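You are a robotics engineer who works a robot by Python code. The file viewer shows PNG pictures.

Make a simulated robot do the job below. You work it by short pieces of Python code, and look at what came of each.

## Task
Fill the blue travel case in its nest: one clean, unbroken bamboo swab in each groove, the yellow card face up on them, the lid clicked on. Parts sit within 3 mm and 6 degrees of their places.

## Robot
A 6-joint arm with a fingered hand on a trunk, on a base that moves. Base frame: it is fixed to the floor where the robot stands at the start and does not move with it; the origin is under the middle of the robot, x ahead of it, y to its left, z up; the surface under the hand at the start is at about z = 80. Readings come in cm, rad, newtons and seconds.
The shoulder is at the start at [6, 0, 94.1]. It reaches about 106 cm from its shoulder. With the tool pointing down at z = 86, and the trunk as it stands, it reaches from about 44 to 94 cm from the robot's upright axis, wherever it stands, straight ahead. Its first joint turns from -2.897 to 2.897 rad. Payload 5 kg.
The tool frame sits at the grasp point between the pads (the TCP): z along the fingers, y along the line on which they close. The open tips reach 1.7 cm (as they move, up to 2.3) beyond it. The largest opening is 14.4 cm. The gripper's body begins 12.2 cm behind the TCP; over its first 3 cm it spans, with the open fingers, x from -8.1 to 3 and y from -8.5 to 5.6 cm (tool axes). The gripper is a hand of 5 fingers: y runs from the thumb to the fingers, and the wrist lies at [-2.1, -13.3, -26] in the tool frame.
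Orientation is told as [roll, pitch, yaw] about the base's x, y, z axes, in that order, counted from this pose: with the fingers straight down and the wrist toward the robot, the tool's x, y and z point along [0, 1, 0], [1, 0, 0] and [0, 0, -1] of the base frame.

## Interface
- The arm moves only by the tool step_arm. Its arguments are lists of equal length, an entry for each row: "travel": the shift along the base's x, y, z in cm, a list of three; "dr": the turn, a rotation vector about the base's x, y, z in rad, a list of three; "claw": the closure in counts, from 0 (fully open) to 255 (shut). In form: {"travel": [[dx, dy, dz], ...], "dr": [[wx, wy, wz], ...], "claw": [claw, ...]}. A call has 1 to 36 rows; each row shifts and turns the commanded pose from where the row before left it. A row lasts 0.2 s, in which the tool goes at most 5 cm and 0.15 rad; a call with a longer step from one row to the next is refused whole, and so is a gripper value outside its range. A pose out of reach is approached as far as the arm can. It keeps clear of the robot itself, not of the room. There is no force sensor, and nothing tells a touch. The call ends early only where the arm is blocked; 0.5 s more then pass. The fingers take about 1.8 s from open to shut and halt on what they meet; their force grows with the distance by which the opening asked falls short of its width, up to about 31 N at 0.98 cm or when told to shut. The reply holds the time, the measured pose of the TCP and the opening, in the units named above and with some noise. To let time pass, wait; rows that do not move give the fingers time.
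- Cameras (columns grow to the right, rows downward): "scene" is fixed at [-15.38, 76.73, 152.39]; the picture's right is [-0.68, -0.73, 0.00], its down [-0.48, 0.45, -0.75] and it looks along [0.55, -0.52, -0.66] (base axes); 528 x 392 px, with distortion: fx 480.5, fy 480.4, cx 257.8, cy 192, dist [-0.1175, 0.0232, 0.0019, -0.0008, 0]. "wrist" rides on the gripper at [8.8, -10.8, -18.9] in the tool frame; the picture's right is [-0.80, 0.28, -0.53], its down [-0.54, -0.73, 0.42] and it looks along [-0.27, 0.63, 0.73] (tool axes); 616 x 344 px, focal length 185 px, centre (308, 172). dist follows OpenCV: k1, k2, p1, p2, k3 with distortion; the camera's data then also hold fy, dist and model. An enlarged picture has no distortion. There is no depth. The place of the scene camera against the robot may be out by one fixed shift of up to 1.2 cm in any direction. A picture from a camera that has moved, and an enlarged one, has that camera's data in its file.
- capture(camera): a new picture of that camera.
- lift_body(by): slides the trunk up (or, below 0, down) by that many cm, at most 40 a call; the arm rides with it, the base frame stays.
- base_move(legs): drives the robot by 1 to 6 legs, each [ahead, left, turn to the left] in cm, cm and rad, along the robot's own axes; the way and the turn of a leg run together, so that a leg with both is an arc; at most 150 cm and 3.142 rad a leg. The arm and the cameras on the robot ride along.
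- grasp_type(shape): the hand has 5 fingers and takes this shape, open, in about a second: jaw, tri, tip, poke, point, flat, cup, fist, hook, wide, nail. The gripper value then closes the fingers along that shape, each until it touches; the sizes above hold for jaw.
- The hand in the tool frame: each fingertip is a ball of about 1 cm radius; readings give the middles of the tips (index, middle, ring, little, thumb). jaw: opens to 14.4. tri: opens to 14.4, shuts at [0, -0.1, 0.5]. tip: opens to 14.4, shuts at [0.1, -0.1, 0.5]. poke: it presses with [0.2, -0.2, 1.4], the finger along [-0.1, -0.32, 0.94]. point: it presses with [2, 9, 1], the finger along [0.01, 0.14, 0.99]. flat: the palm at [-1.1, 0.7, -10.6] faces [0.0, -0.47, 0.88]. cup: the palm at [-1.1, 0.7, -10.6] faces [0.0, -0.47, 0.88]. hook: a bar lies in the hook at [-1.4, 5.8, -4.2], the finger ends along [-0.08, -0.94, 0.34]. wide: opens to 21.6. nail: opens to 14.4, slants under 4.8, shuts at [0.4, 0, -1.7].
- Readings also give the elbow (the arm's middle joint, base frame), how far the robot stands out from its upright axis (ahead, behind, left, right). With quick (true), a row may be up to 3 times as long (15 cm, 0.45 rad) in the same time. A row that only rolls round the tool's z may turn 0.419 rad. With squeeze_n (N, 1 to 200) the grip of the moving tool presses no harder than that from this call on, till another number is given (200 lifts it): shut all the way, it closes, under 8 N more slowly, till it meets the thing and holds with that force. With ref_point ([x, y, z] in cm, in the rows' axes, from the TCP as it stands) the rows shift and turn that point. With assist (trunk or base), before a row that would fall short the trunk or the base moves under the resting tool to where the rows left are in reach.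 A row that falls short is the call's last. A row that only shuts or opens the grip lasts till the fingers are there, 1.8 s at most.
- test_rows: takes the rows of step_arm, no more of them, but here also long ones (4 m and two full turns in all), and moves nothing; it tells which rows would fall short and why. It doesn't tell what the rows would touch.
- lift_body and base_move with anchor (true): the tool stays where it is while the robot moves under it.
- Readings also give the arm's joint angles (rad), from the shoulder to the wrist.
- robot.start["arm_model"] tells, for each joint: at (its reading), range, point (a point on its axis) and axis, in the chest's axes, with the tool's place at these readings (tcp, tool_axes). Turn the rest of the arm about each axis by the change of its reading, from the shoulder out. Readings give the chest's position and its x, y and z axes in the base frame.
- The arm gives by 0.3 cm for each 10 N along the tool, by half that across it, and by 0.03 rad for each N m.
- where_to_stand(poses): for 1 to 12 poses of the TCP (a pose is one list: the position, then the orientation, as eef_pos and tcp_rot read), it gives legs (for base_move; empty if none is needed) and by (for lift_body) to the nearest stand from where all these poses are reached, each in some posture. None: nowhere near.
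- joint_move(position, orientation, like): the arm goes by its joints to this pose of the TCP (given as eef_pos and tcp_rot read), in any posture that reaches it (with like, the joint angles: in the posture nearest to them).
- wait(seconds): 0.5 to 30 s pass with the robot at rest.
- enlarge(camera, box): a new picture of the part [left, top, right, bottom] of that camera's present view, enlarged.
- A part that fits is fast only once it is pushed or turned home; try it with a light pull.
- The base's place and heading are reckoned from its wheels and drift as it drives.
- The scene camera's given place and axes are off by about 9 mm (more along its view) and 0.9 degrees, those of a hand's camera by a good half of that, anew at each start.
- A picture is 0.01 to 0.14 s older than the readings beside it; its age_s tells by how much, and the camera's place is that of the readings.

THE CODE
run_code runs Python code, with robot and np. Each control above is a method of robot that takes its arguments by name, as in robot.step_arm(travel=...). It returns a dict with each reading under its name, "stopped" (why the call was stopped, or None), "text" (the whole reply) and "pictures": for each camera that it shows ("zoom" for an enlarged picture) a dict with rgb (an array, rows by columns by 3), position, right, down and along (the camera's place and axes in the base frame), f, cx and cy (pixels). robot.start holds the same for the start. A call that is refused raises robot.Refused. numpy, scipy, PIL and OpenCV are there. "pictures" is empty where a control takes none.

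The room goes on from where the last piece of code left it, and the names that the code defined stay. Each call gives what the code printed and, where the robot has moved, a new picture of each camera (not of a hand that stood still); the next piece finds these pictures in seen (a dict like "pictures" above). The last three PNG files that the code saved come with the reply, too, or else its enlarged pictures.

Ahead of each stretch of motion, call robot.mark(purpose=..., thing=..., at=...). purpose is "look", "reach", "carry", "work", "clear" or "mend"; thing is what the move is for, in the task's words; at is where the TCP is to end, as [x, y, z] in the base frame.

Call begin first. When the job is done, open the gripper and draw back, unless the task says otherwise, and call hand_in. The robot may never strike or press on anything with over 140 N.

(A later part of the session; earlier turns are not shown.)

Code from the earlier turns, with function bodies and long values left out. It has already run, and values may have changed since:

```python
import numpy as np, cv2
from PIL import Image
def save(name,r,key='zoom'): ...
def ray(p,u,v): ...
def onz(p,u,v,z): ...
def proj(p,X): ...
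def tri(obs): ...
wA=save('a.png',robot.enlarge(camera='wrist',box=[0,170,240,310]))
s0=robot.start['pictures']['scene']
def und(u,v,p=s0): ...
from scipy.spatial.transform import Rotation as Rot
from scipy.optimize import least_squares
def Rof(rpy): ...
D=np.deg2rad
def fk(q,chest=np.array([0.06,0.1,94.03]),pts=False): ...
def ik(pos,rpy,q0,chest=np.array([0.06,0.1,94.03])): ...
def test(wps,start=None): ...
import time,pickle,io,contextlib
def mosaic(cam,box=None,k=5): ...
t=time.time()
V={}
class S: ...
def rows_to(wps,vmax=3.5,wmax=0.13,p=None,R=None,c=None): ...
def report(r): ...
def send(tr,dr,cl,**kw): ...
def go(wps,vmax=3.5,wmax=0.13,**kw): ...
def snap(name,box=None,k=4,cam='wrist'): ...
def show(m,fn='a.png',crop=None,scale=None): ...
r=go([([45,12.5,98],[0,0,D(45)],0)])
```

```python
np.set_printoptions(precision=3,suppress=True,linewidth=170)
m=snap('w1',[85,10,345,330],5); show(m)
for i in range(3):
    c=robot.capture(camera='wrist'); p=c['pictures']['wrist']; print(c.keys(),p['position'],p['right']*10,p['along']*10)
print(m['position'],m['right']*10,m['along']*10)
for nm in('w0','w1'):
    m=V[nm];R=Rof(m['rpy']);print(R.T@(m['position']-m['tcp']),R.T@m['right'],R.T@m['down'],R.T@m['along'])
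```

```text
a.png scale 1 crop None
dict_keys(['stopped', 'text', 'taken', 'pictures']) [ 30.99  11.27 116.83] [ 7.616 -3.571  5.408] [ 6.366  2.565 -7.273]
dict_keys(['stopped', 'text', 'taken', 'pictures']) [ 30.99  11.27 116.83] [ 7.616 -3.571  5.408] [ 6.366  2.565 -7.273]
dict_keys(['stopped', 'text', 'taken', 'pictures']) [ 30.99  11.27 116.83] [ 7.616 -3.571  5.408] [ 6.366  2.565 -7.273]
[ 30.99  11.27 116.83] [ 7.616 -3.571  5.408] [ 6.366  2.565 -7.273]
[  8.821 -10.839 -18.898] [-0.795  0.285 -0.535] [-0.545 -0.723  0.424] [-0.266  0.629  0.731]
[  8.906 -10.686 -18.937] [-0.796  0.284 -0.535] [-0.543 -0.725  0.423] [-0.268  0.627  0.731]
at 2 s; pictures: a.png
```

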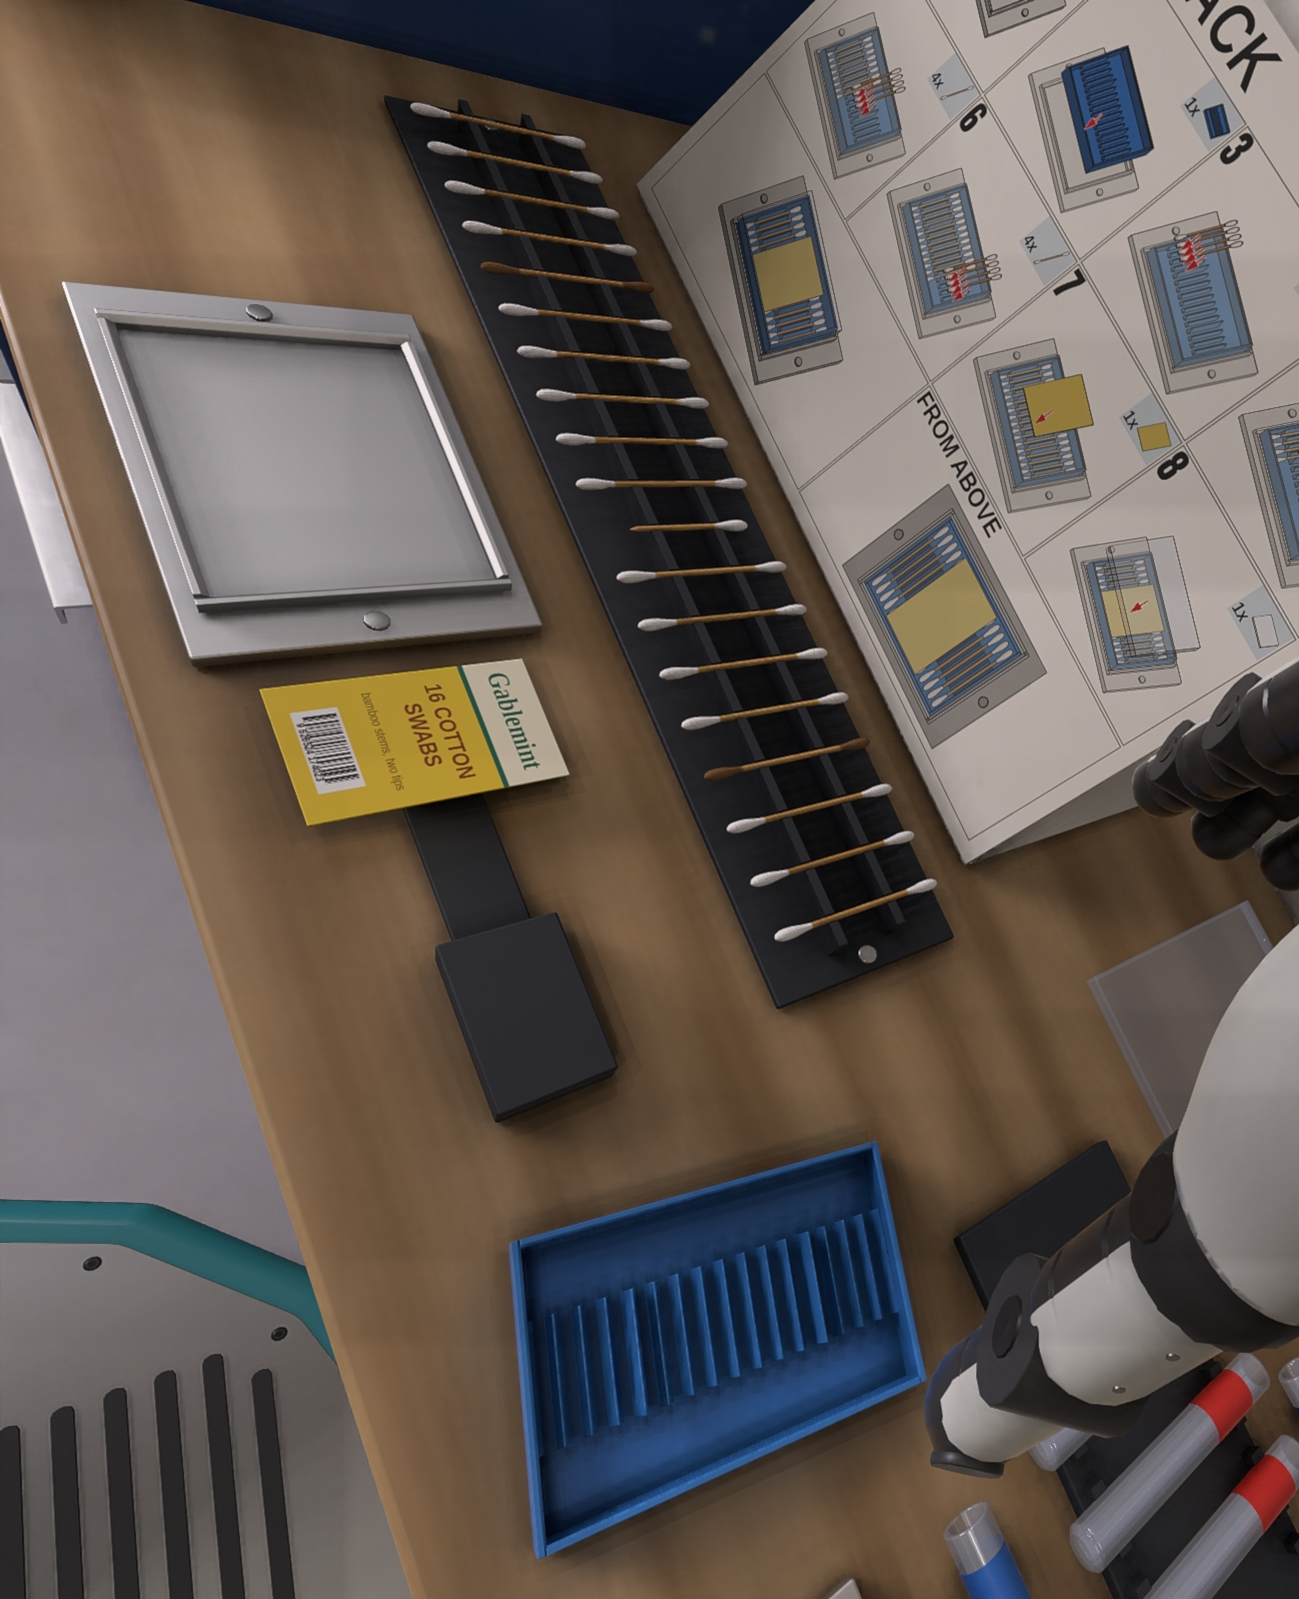

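```python
from scipy import ndimage as ndi
def blob(m,uv,rad,dbg=None):
    im=m['rgb'];u,v=uv;r=int(rad)
    x0,y0=int(u)-r,int(v)-r
    if x0<0 or y0<0 or x0+2*r>=im.shape[1] or y0+2*r>=im.shape[0]: return None
    c=im[y0:y0+2*r+1,x0:x0+2*r+1].astype(np.float32)
    b=cv2.GaussianBlur(c[...,2],(0,0),0.6)   # blue: low on stem, rack and table
    top=np.percentile(b,98.5)
    if top<110: return None
    mask=b>max(0.47*top,72)
    lab,n=ndi.label(mask)
    best=None
    for i in range(1,n+1):
        ys,xs=np.nonzero(lab==i)
        if len(ys)<25: continue
        if ys.min()==0 or xs.min()==0 or ys.max()==2*r or xs.max()==2*r: continue
        d=np.hypot(xs.mean()-r,ys.mean()-r)
        if best is None or d<best[0]: best=(d,xs.mean()+x0+.5,ys.mean()+y0+.5,len(ys))
    return None if best is None else best[1:]
GOOD=[i for i in range(19) if i not in (4,10,15)]   # 0 = far left (+y)
OBS={}
def seeds(name,nearL,nearR,farL,farR,z=81.2):
    m=V[name]
    a,b,c,d=[onz(m,*q,z) for q in (nearL[1:],nearR[1:],farL[1:],farR[1:])]
    for i in GOOD:
        for e,(P,Q,i0,i1) in {'n':(a,b,nearL[0],nearR[0]),'f':(c,d,farL[0],farR[0])}.items():
            X=P+(Q-P)*(i-i0)/(i1-i0); uv=proj(m,X)[0]
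            rad=1.35*m['f']/((X-m['position'])@m['along'])
            q=blob(m,uv,rad)
            if q is not None and np.hypot(q[0]-uv[0],q[1]-uv[1])<0.4*rad: OBS[(name,f'{e}{i}')]=np.array(q[:2])
seeds('s0',(0,298,1312),(18,1254,527),(0,168,1199),(18,1133,463))
seeds('w1',(0,430,110),(18,793,933),(0,568,141),(18,921,887))
m=V['w0']
def conv(p,u,v,m): 
    o,d=ray(p,u,v); return proj(m,o+d*30)[0]
seeds('w0',(8,*conv(wA,33,184,m)),(18,*conv(wA,490,283,m)),(8,*conv(wA,144,82,m)),(18,*conv(wA,529,195,m)))
for n in V: print(n,sorted([k[1] for k in OBS if k[0]==n]))
im=V['w0']['rgb'].copy()
for k,q in OBS.items():
    if k[0]=='w0': cv2.circle(im,(int(q[0]),int(q[1])),2,(255,0,0),-1)
show(im,'a.png',crop=[0,0,1800,969])
```

```text
w0 ['f11', 'f12', 'f13', 'f14', 'f16', 'f17', 'f18', 'f7', 'f8', 'f9', 'n11', 'n12', 'n13', 'n14', 'n16', 'n17', 'n18', 'n8', 'n9']
s0 ['f0', 'f1', 'f11', 'f12', 'f13', 'f14', 'f16', 'f17', 'f18', 'f2', 'f3', 'f5', 'f6', 'f7', 'f8', 'f9', 'n0', 'n1', 'n11', 'n12', 'n13', 'n14', 'n16', 'n17', 'n18', 'n2', 'n3', 'n5', 'n6', 'n7', 'n8', 'n9']
w1 ['f0', 'f1', 'f11', 'f12', 'f13', 'f14', 'f16', 'f17', 'f18', 'f2', 'f3', 'f5', 'f6', 'f7', 'f8', 'f9', 'n0', 'n1', 'n11', 'n12', 'n13', 'n14', 'n16', 'n17', 'n18', 'n2', 'n3', 'n5', 'n6', 'n7', 'n8', 'n9']
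a.png scale 1 crop [0, 0, 1800, 969]
at 2 s; pictures: a.png
```

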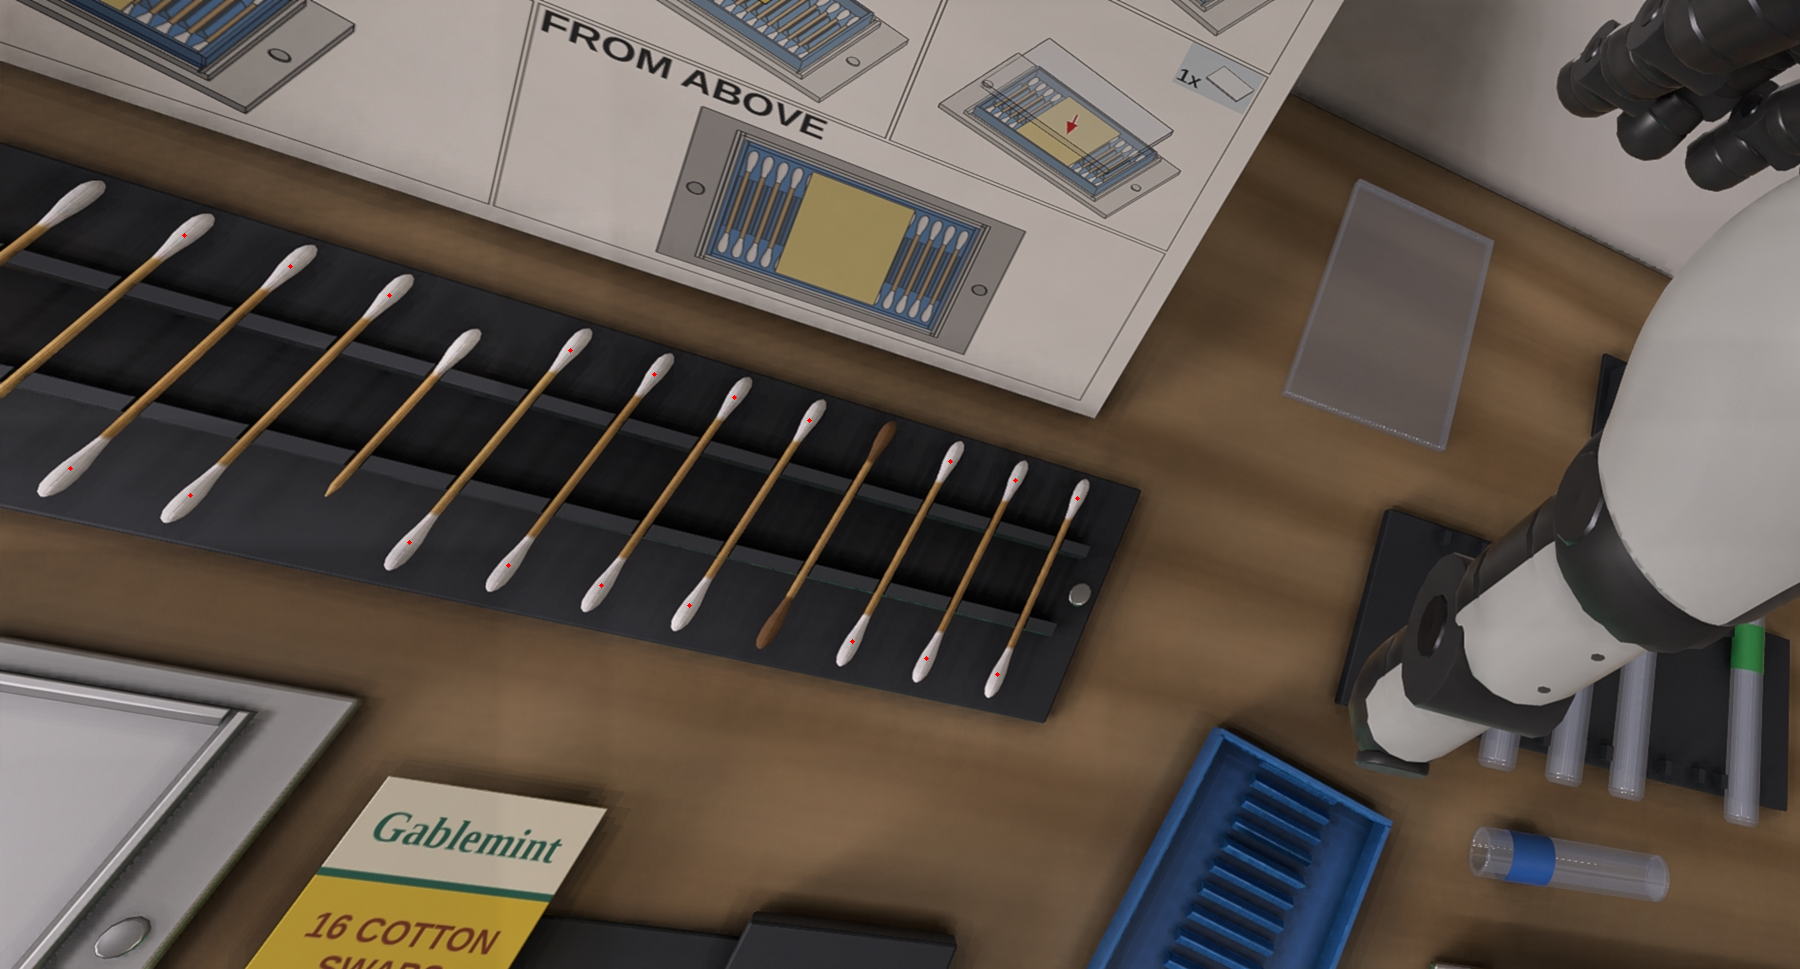

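```python
def add(name,d):
    for k,q in d.items(): OBS[(name,k)]=np.array(q,float)
add('s0',{'cardFL':(1122,805),'cardFR':(1218,722),'cardNR':(1393,824),'cardNL':(1300,913),'nsR':(1155,923),'nsL':(840,1212),'nestFR':(1051,840),'nestNR':(1293,991),'nestNL':(950,1327),'nestFL':(703,1142),
 'caseFL':(1398,421),'caseFR':(1553,343),'caseNR':(1760,486),'caseNL':(1603,574),'rackFR':(1151,447),'rackNR':(1318,537),'brk':(879,815),'pA':(709,572),'pB':(898,437),'pC':(209,859),'pD':(469,764),'lidFR':(1038,135),'lidNR':(1247,233),'lidNL':(1114,328)})
add('w1',{'cardFL':(523,659),'cardFR':(569,775),'cardNR':(307,825),'cardNL':(260,690),'nsR':(376,620),'nsL':(259,312),'nestFR':(541,624),'nestNR':(192,659),'nestNL':(63,282),'nestFL':(412,316),
 'caseFL':(877,1142),'caseFR':(925,1380),'caseNR':(538,1558),'caseNL':(510,1242),'rackFR':(953,936),'rackNR':(778,1007),'brk':(630,529),'pA':(898,534),'pB':(983,702),'pC':(764,198),'pD':(798,361),'rsR':(868,954),'lidNL':(1088,981),'lidFL':(1249,901)})
add('w0',{'cardFL':(388,776),'cardFR':(607,808),'nsR':(122,936),'nestFR':(360,700),'caseFL':(1220,728),'caseFR':(1392,822),'rackFR':(1140,490),'rackNR':(1046,721),'brk':(325,497),'pA':(695,187),'pB':(979,290),'pD':(280,55),'rsR':(1080,594),
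 'lidFL':(1360,179),'lidFR':(1494,241),'lidNR':(1444,449),'lidNL':(1283,393)})
class C: pass
C.w=np.zeros(6);C.s=np.zeros(6);C.v={};PT={}
def cor(m,name=None,w=None,s=None,v=None):
    w=C.w if w is None else w; s=C.s if s is None else s
    A=np.c_[m['right'],m['down'],m['along']]; U,_,Vt=np.linalg.svd(A);A=U@Vt
    x=s if np.linalg.norm(np.array(m['position'])-[-15.38,76.73,152.39])<3 else w
    pos=m['position']+A@x[:3]; A2=A@Rot.from_rotvec(x[3:]).as_matrix()
    if v is None and name in C.v: v=C.v[name]
    if v is not None: pos=pos+v[:3]; A2=Rot.from_rotvec(v[3:]).as_matrix()@A2
    o=dict(m);o.update(position=pos,right=A2[:,0],down=A2[:,1],along=A2[:,2]);return o
def cv_(name): return cor(V[name],name)
def BA(sp=0.03,sr=0.001,verbose=True):
    ids=sorted({k[1] for k in OBS if sum(1 for j in OBS if j[1]==k[1])>=2})
    views=sorted({k[0] for k in OBS}); wv=[n for n in views if V[n]['cam']=='wrist']
    X0=np.array([tri([(cv_(k[0]),*q) for k,q in OBS.items() if k[1]==i])[0] for i in ids])
    ix={i:j for j,i in enumerate(ids)}
    per={n:([ix[k[1]] for k in OBS if k[0]==n and k[1] in ix],np.array([q for k,q in OBS.items() if k[0]==n and k[1] in ix]),[k[1] for k in OBS if k[0]==n and k[1] in ix]) for n in views}
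    heads=[ix[i] for i in ids if i[0] in 'nf' and i[1:].isdigit()]
    groups=[heads]+[[ix[i] for i in ids if i.startswith(g)] for g in ('card','nest','case','ns','Case')]
    def f(x,split=False):
        w,s=x[:6],x[6:12];vv=x[12:12+6*len(wv)].reshape(-1,6);X=x[12+6*len(wv):].reshape(-1,3);res=[];out={}
        for n in views:
            c=cor(V[n],None,w,s,vv[wv.index(n)] if n in wv else None)
            e=proj(c,X[per[n][0]])-per[n][1]; out[n]=e; res.append(e.ravel()/1.0)
        if split: return out
        res+=[w[:3]/0.4,w[3:]/0.007,s[:3]/1.2,s[3:]/0.015,(vv[:,:3]/sp).ravel(),(vv[:,3:]/sr).ravel()]
        for g in groups:
            if len(g)>1: res.append((X[g,2]-X[g,2].mean())/0.02)
        return np.concatenate(res)
    x0=np.r_[C.w,C.s,np.concatenate([C.v.get(n,np.zeros(6)) for n in wv]),X0.ravel()]
    s=least_squares(f,x0,loss='soft_l1',f_scale=2.0,x_scale='jac');x=s.x
    C.w,C.s=x[:6],x[6:12];C.v={n:x[12+6*j:18+6*j] for j,n in enumerate(wv)}
    X=x[12+6*len(wv):].reshape(-1,3);PT.update({i:X[j] for j,i in enumerate(ids)})
    cov=np.linalg.inv(s.jac.T@s.jac);sd=np.sqrt(np.diag(cov))
    if verbose:
        print('w',C.w[:3],np.rad2deg(C.w[3:]),'sd',sd[:3],np.rad2deg(sd[3:6]));print('s',C.s[:3],np.rad2deg(C.s[3:]))
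        for n,e in f(x,True).items():
            print(n,'rms',np.sqrt((e**2).mean()).round(2),C.v[n]*[1,1,1,1e3,1e3,1e3] if n in C.v else '',[(per[n][2][j],e[j].round(1).tolist()) for j in range(len(e)) if np.hypot(*e[j])>2.5])
        print('point sd',sd[12+6*len(wv):].reshape(-1,3).mean(0))
BA()
for k,v in PT.items(): print(k,v)
```

```text
w [-0.141 -0.263  0.015] [ 0.024 -0.058 -0.265] sd [0.262 0.223 0.3  ] [0.187 0.18  0.239]
s [-0.069 -0.337  0.657] [ 0.108  0.728 -0.107]
s0 rms 0.53  [('caseNL', [1.2, 2.8]), ('lidNL', [0.7, 3.0])]
w0 rms 0.54 [ 0.002 -0.001  0.003  0.17  -0.008 -1.195] []
w1 rms 0.68 [-0.002  0.001 -0.003 -0.18  -0.121  1.324] [('lidNL', [4.5, -3.4])]
point sd [0.234 0.274 0.498]
brk [41.702 40.119 81.602]
cardFL [36.721 33.817 81.345]
cardFR [37.431 28.778 81.334]
cardNL [29.232 32.72  81.334]
cardNR [29.924 27.744 81.333]
caseFL [44.756 12.497 81.375]
caseFR [44.068  4.288 81.374]
caseNL [33.217 13.42  81.393]
caseNR [32.571  5.229 81.383]
f0 [43.725 64.58  81.601]
f1 [44.058 62.217 81.603]
f11 [47.354 38.508 81.605]
f12 [47.712 36.138 81.602]
f13 [48.04  33.765 81.603]
f14 [48.37  31.39  81.602]
f16 [49.051 26.642 81.603]
f17 [49.391 24.269 81.602]
f18 [49.719 21.895 81.603]
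f2 [44.376 59.852 81.605]
f3 [44.7   57.479 81.603]
f5 [45.39  52.732 81.601]
f6 [45.714 50.36  81.6  ]
f7 [46.049 47.987 81.601]
f8 [46.389 45.616 81.602]
f9 [46.719 43.247 81.602]
lidFL [69.4   17.768 80.688]
lidFR [70.75   9.034 80.435]
lidNL [57.355 16.14  80.618]
lidNR [58.699  7.507 80.621]
n0 [37.747 63.74  81.601]
n1 [38.066 61.373 81.603]
n11 [41.413 37.663 81.603]
n12 [41.736 35.291 81.603]
n13 [42.07  32.921 81.602]
n14 [42.402 30.549 81.602]
n16 [43.068 25.803 81.603]
n17 [43.395 23.429 81.604]
n18 [43.728 21.056 81.604]
n2 [38.409 59.001 81.6  ]
n3 [38.743 56.632 81.6  ]
n5 [39.408 51.886 81.599]
n6 [39.739 49.514 81.601]
n7 [40.07  47.148 81.602]
n8 [40.404 44.778 81.603]
n9 [40.735 42.408 81.604]
nestFL [35.59  51.654 80.382]
nestFR [37.837 35.968 80.377]
nestNL [25.411 50.256 80.383]
nestNR [27.633 34.544 80.369]
nsL [30.608 50.225 80.566]
nsR [32.605 36.016 80.569]
pA [52.865 38.762 84.299]
pB [54.187 29.359 84.326]
pC [50.961 58.39  85.786]
pD [51.019 49.625 83.741]
rackFR [51.15  19.723 80.258]
rackNR [42.977 18.535 80.132]
rsR [46.975 19.772 80.443]
at 2 s; pictures: none, as the robot has not moved
```

```python
print('tube',onz(cv_('w0'),1475,853,80.6),onz(cv_('w0'),1668,880,80.6),'block',onz(cv_('s0'),1690,355,80.2),onz(cv_('s0'),1805,408,80.2),'black',onz(cv_('s0'),1450,584,81.3),onz(cv_('s0'),1528,625,81.3))
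print('case bottom',[ (z,proj(cv_('s0'),np.r_[PT['caseNL'][:2],z])[0]) for z in (79.6,79.8,80)])
r=go([([38.65,8.86,87],[0,0,D(85.4)],66)])
print(r['fingertips'])
m=snap('w2',[60,0,400,300],5); show(m)
```

```text
tube [44.198 -0.378 80.6  ] [ 46.015 -10.884  80.6  ] block [40.596 -0.304 80.2  ] [35.222 -1.025 80.2  ] black [36.871 17.754 81.3  ] [33.436 17.281 81.3  ]
case bottom [(79.6, array([1600.269,  612.67 ])), (79.8, array([1600.707,  608.707])), (80, array([1601.146,  604.734]))]
t 3.9 pos [38.52, 8.99, 87.02] rot [-0.002, -0.003, 1.494] w 10.5 cmd [38.65  8.86 87.  ] stopped None
[[0.82, 6.24, 0.59], [-1.48, 6.35, 0.46], [-3.91, 6.4, -0.04], [-6.0, 6.17, -1.76], [0.05, -6.13, 0.53]]
a.png scale 1 crop None
at 4 s; pictures: scene, wrist, a.png
```

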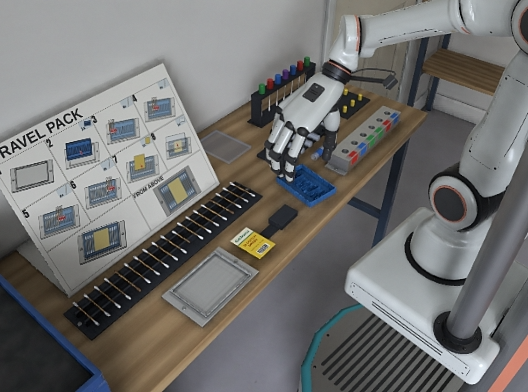

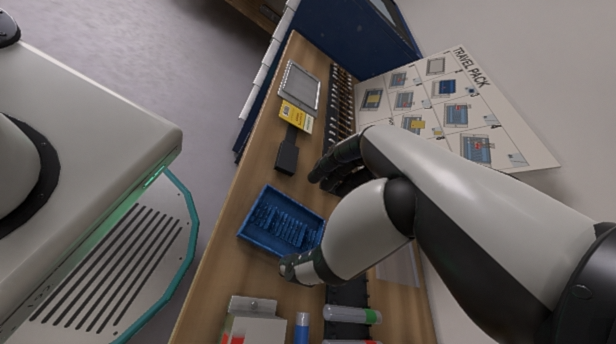

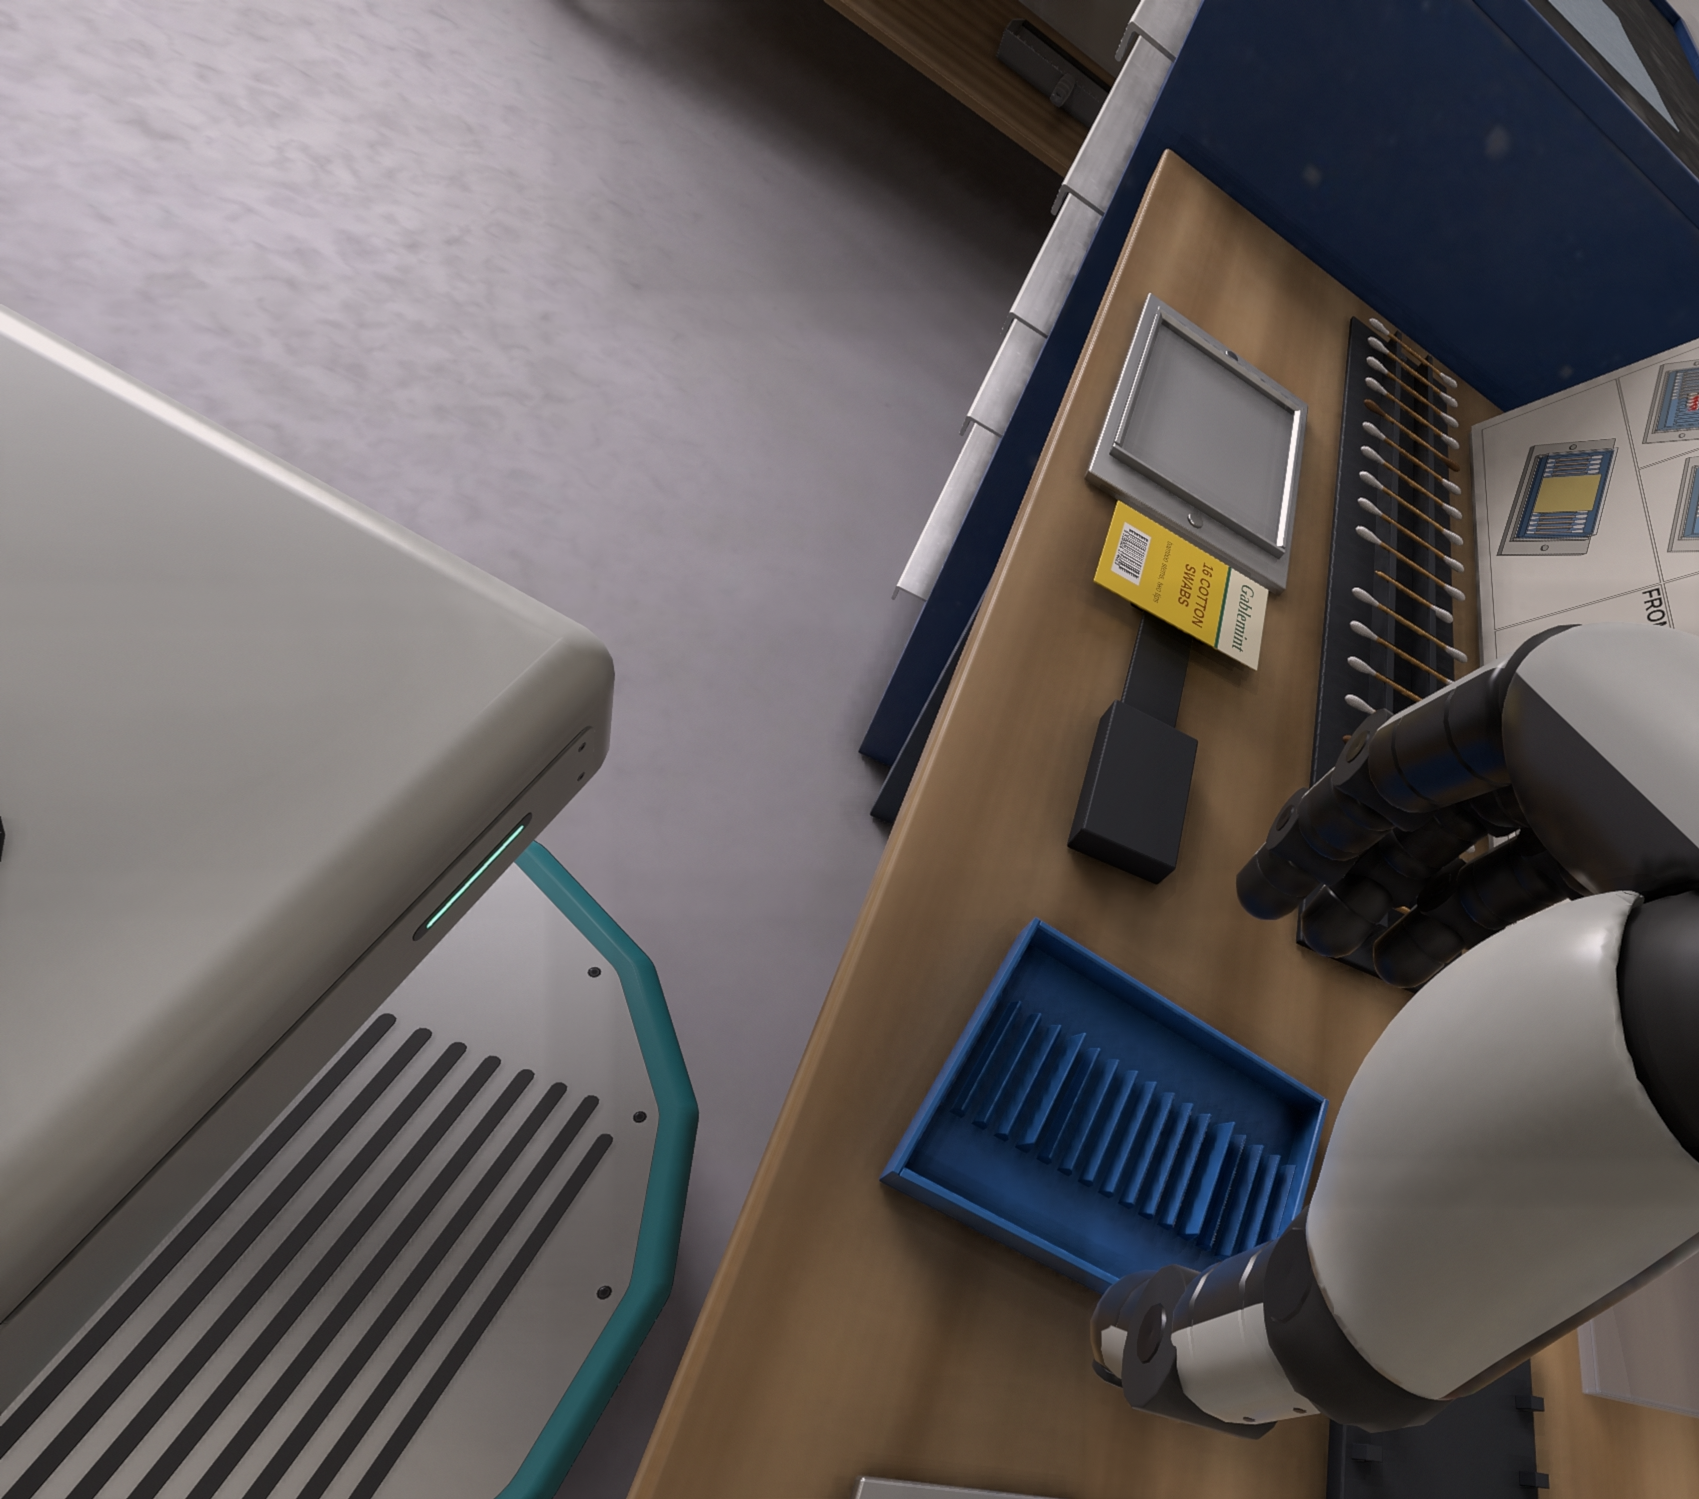

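```python
def autoheads(name,tol=0.3,skip=()):
    m=cv_(name);n=0
    for i in GOOD:
        for e in 'nf':
            k=f'{e}{i}'
            if k in skip or k not in PT: continue
            X=PT[k]; dep=(X-m['position'])@m['along']
            if dep<5: continue
            uv=proj(m,X)[0]; rad=1.35*m['f']/dep
            q=blob(m,uv,rad)
            if q is not None and np.hypot(q[0]-uv[0],q[1]-uv[1])<tol*rad: OBS[(name,k)]=np.array(q[:2]);n+=1
    print(name,n,'heads')
autoheads('w2',skip=('n0','f0','f1','f2','n14','f12','f13','f14','n16','n17','n18','f16','f17','f18'))
add('w2',{'cardFL':(1269,590),'cardFR':(1257,670),'cardNR':(1093,580),'cardNL':(1117,501),'nsR':(1195,518),'nestFR':(1287,588),'nestNR':(1088,473),'nestNL':(1150,294),'nestFL':(1307,405),
 'caseFL':(1329,1100),'caseNR':(881,1180),'caseNL':(1036,918),'brk':(1376,571),'pC':(1573,446),'pD':(1544,548)})
BA()
def cropview(name,pts,r=40,s=5,fn='a.png',marks=None,cols=4):
    m=V[name];tiles=[]
    for (u,v) in pts:
        u0,v0=int(u)-r,int(v)-r
        c=cv2.warpAffine(m['rgb'],np.array([[s,0,-u0*s+s/2-.5],[0,s,-v0*s+s/2-.5]],float),(2*r*s,2*r*s),flags=cv2.INTER_CUBIC)
        c=np.clip((c/255.)**0.7*255,0,255).astype(np.uint8)
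        cv2.drawMarker(c,(int((u-u0)*s),int((v-v0)*s)),(255,0,0),cv2.MARKER_CROSS,12,1)
        cv2.putText(c,f'{u0},{v0}',(3,14),0,0.5,(0,255,0),1);tiles.append(c)
    while len(tiles)%cols: tiles.append(np.zeros_like(tiles[0]))
    Image.fromarray(np.vstack([np.hstack(tiles[i:i+cols]) for i in range(0,len(tiles),cols)])).save(fn)
for k in('caseFL','caseFR','caseNL','caseNR','nestFL','nestFR','nestNL','nestNR','nsL','nsR','n0','f0','n18','f18','cardFL'): print(k,PT[k])
w2=cv_('w2')
print('table corner',onz(w2,1168,150,80),'edge',onz(w2,1500,410,80))
sc=cor(seen['scene']);
sc0=cor(s0)
print('cab',[onz(sc0,*und(*q),z) for q in [(100,374),(0,274)] for z in (88,92,96)])
cropview('w2',[OBS[('w2',k)] for k in('caseFL','caseNR','caseNL')],fn='a.png',cols=3)
cropview('w1',[OBS[('w1',k)] for k in('caseFL','caseFR','caseNR','caseNL')],fn='b.png')
cropview('s0',[OBS[('s0',k)] for k in('caseFL','caseFR','caseNR','caseNL')],fn='c.png')
```

```text
w2 18 heads
w [ 0.12  -0.207  0.19 ] [ 0.142 -0.219 -0.307] sd [0.237 0.211 0.298] [0.18  0.156 0.238]
s [-0.025 -0.737  1.111] [ 0.031  0.698 -0.239]
s0 rms 0.57  [('caseNL', [0.5, 3.3]), ('lidNL', [0.7, 2.9])]
w0 rms 0.54 [ 0.012  0.014 -0.012  0.434 -0.3   -2.084] []
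w1 rms 0.82 [-0.011 -0.044  0.021 -1.31  -0.355  0.651] [('caseNR', [0.6, 4.3]), ('lidNL', [4.5, -3.4])]
w2 rms 1.11 [-0.002  0.024 -0.008  0.252  0.605  1.082] [('caseNR', [7.3, -2.4])]
point sd [0.206 0.202 0.443]
caseFL [44.929 12.415 81.502]
caseFR [44.276  4.208 81.493]
caseNL [33.466 13.285 81.517]
caseNR [32.819  5.01  81.48 ]
nestFL [35.729 51.381 80.543]
nestFR [38.004 35.766 80.548]
nestNL [25.605 49.966 80.544]
nestNR [27.848 34.303 80.526]
nsL [30.772 49.948 80.732]
nsR [32.787 35.792 80.737]
n0 [37.86  63.432 81.749]
f0 [43.812 64.28  81.747]
n18 [43.899 20.91  81.75 ]
f18 [49.862 21.759 81.748]
cardFL [36.9   33.609 81.506]
table corner [21.525 66.965 80.   ] edge [49.762 71.033 80.   ]
cab [array([25.157, 68.606, 88.   ]), array([22.693, 69.056, 92.   ]), array([20.229, 69.507, 96.   ]), array([53.449, 72.299, 88.   ]), array([49.222, 72.52 , 92.   ]), array([44.996, 72.741, 96.   ])]
at 4 s; pictures: a.png, b.png, c.png
```

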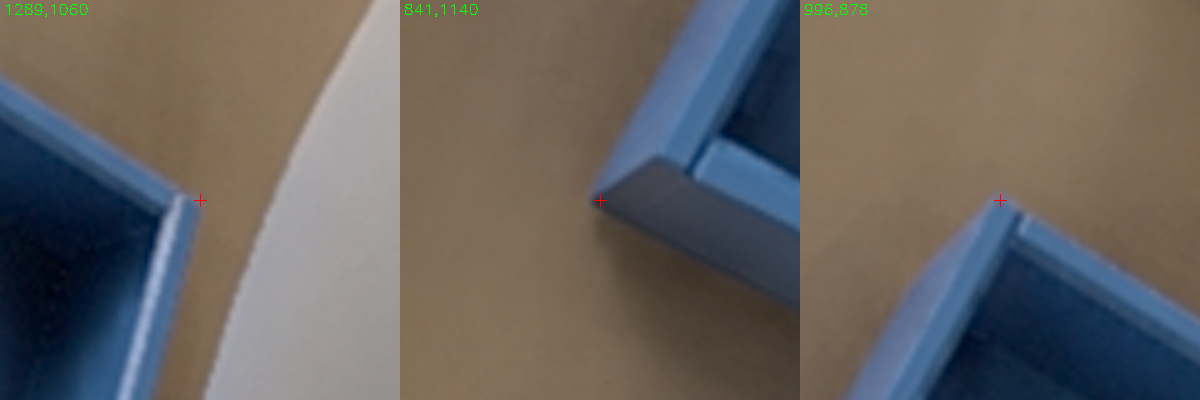

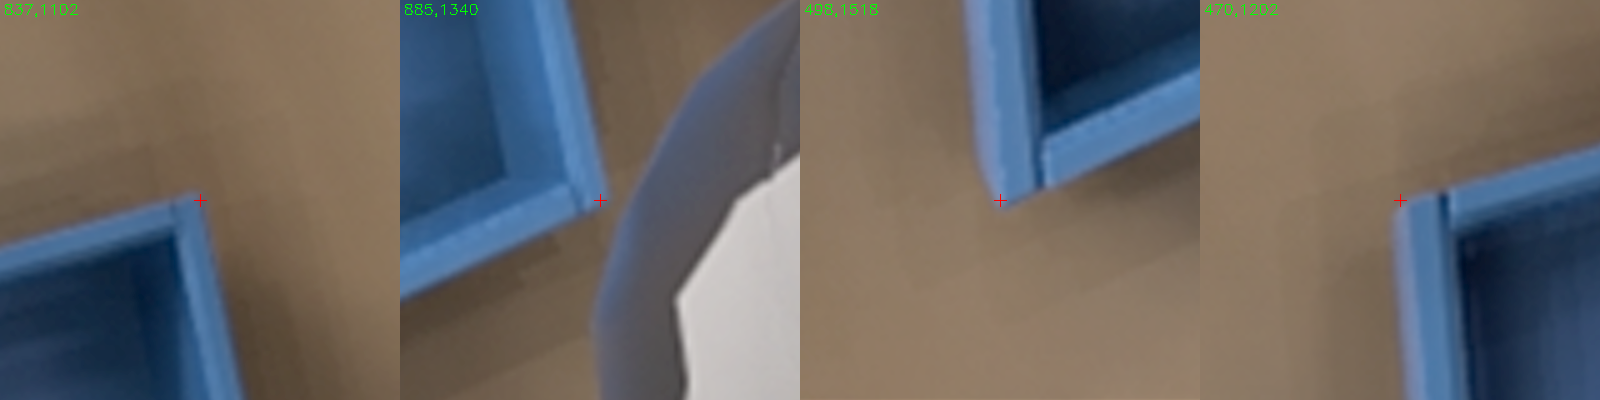

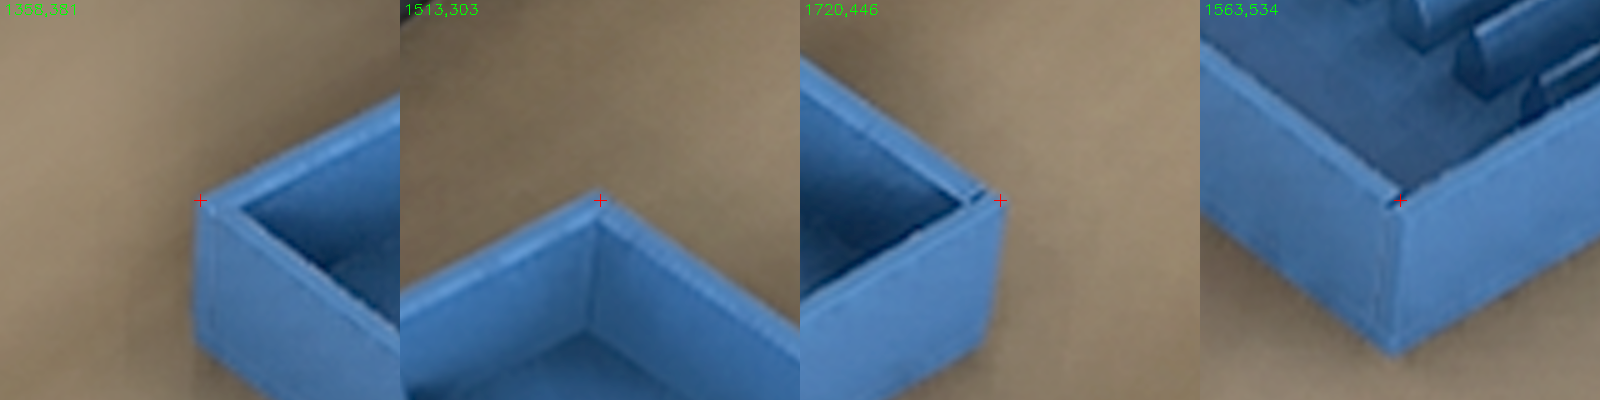

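```python
add('w2',{'caseNR':(892,1171.4),'botNR':(879,1180)})
add('s0',{'caseNL':(1601.4,577),'caseFR':(1553,340.5),'caseFL':(1397,421),'caseNR':(1761.5,486),'botNR':(1757.5,515)})
add('w1',{'caseFL':(877.5,1140),'caseFR':(926.5,1380.5),'caseNR':(538.5,1560),'caseNL':(511.5,1242)})
del OBS[('w1','lidNL')]
BA()
for k in('caseFL','caseFR','caseNL','caseNR','botNR','nestFL','nestFR','nestNL','nestNR','nsL','nsR','n0','f0','n18','f18','cardFL'): print(k,PT[k])
cropview('s0',[(765,1105),(1032,875),(1240,1008),(978,1262)],fn='a.png')
cropview('w1',[(408,340),(505,582),(200,602),(105,318)],fn='b.png')
cropview('w2',[(1297,412),(1282,552),(1116,447),(1160,312)],fn='c.png')
```

```text
w [-0.094 -0.341  0.113] [ 0.047 -0.203 -0.261] sd [0.232 0.209 0.293] [0.177 0.153 0.234]
s [-0.07  -0.27   0.467] [ 0.101  0.664 -0.12 ]
s0 rms 0.36  []
w0 rms 0.5 [ 0.006  0.013 -0.003  0.328  0.067 -1.37 ] []
w1 rms 0.38 [ 0.001 -0.031 -0.001 -0.768 -0.584  0.468] []
w2 rms 0.53 [-0.007  0.016  0.004  0.177  0.589  0.841] []
point sd [0.202 0.193 0.437]
caseFL [44.876 12.576 81.217]
caseFR [44.208  4.283 81.222]
caseNL [33.307 13.468 81.217]
caseNR [32.628  5.202 81.224]
botNR [32.627  5.233 79.819]
nestFL [35.628 51.804 80.272]
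nestFR [37.9   36.09  80.275]
nestNL [25.431 50.398 80.273]
nestNR [27.664 34.64  80.252]
nsL [30.637 50.371 80.459]
nsR [32.647 36.124 80.462]
n0 [37.792 63.922 81.488]
f0 [43.789 64.768 81.486]
n18 [43.816 21.133 81.488]
f18 [49.819 21.979 81.487]
cardFL [36.786 33.922 81.232]
at 4 s; pictures: a.png, b.png, c.png
```

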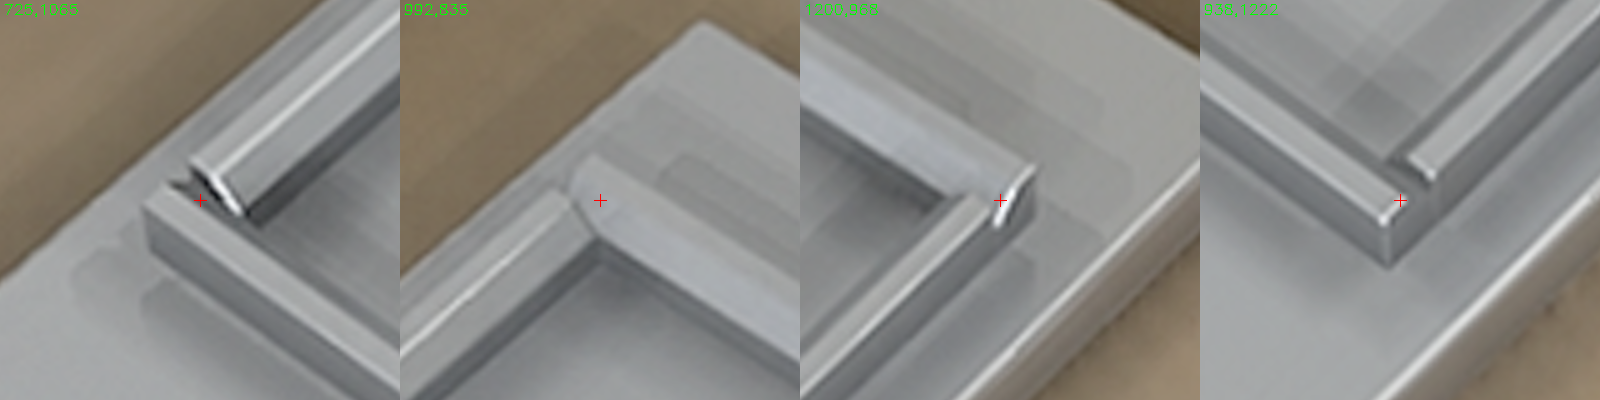

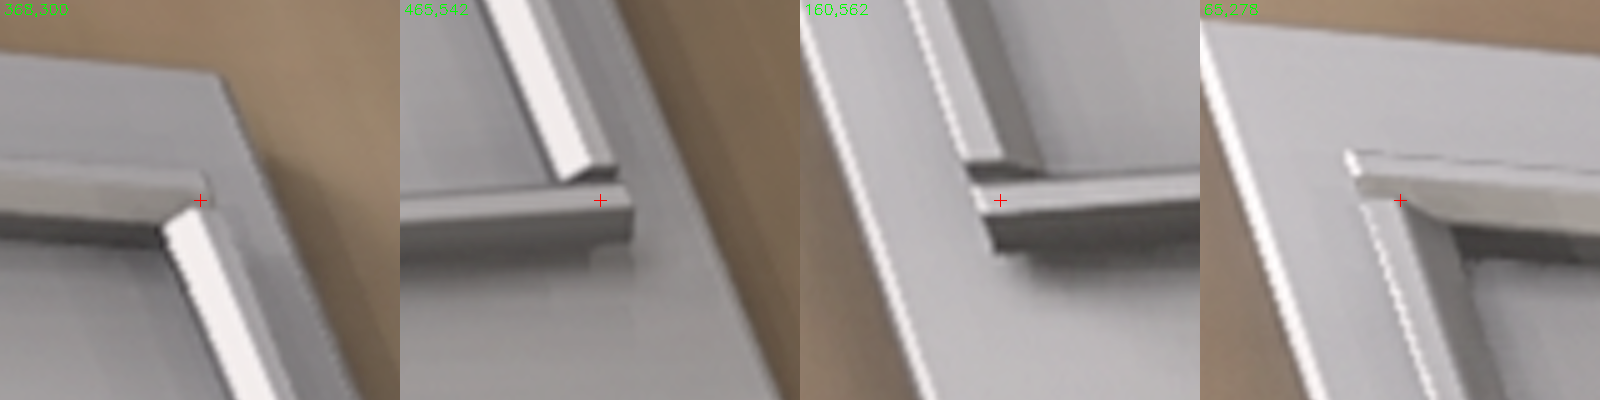

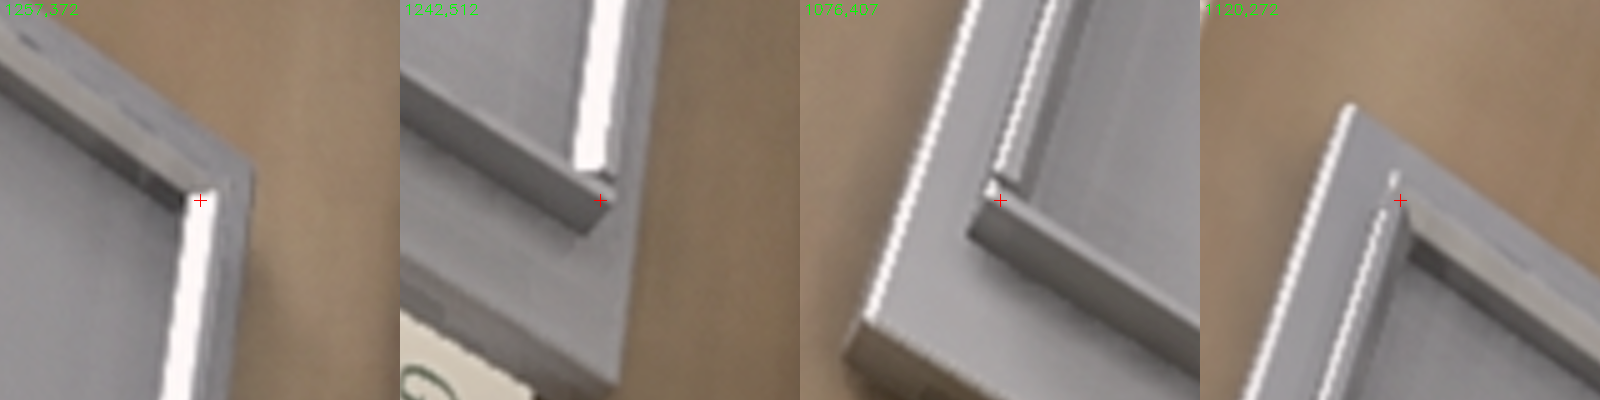

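```python
def toolpose(m):
    # tool pose from the (noise-free) wrist camera place, else from readings
    return m['tcp'],Rof(m['rpy'])
for nm in('w0','w1','w2'):
    m=V[nm];R=Rof(m['rpy']);print(R.T@(m['position']-m['tcp']),R.T@m['right'],R.T@m['down'],R.T@m['along'], '| cmd', m['cmd'][1].T@(m['position']-m['cmd'][0]),m['cmd'][1].T@m['right'],m['cmd'][1].T@m['along'])
def drawtips(c,p,R,tips,rad=1.0):
    im=np.clip((c['rgb']/255.)**0.6*255,0,255).astype(np.uint8)
    for t in tips:
        X=p+R@t;uv=proj(c,X)[0]; 
        d=(X-c['position']);d/=np.linalg.norm(d);a=np.cross(d,[0,0,1]);a/=np.linalg.norm(a);b=np.cross(d,a)
        pts=proj(c,np.array([X+rad*(a*np.cos(t_)+b*np.sin(t_)) for t_ in np.linspace(0,6.283,40)]))
        cv2.polylines(im,[np.int32((pts-.5)*16)],True,(255,0,0),1,cv2.LINE_AA,4);cv2.circle(im,(int(uv[0]),int(uv[1])),1,(0,255,0),-1)
    return im
m=V['w2'];p,R=toolpose(m)
show(drawtips(cor(m),p,R,m['tips']),'a.png',crop=[1000,750,1550,1480],scale=1.5)
s2=snap('s2',[262,125,350,190],6,'scene')
show(drawtips(cor(s2),p,R,m['tips']),'b.png',scale=2.5)
```

```text
[  8.821 -10.839 -18.898] [-0.795  0.285 -0.535] [-0.545 -0.723  0.424] [-0.266  0.629  0.731] | cmd [  8.84 -10.82 -18.9 ] [-0.795  0.286 -0.536] [-0.267  0.628  0.731]
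[  8.906 -10.686 -18.937] [-0.796  0.284 -0.535] [-0.543 -0.725  0.423] [-0.268  0.627  0.731] | cmd [  9.037 -10.776 -18.83 ] [-0.791  0.286 -0.541] [-0.269  0.632  0.727]
[  8.746 -10.789 -18.85 ] [-0.797  0.283 -0.533] [-0.541 -0.727  0.423] [-0.268  0.626  0.733] | cmd [  8.886 -10.757 -18.82 ] [-0.795  0.284 -0.536] [-0.267  0.629  0.73 ]
a.png scale 1.5 crop [1000, 750, 1550, 1480]
b.png scale 2.5 crop None
at 4 s; pictures: a.png, b.png
```

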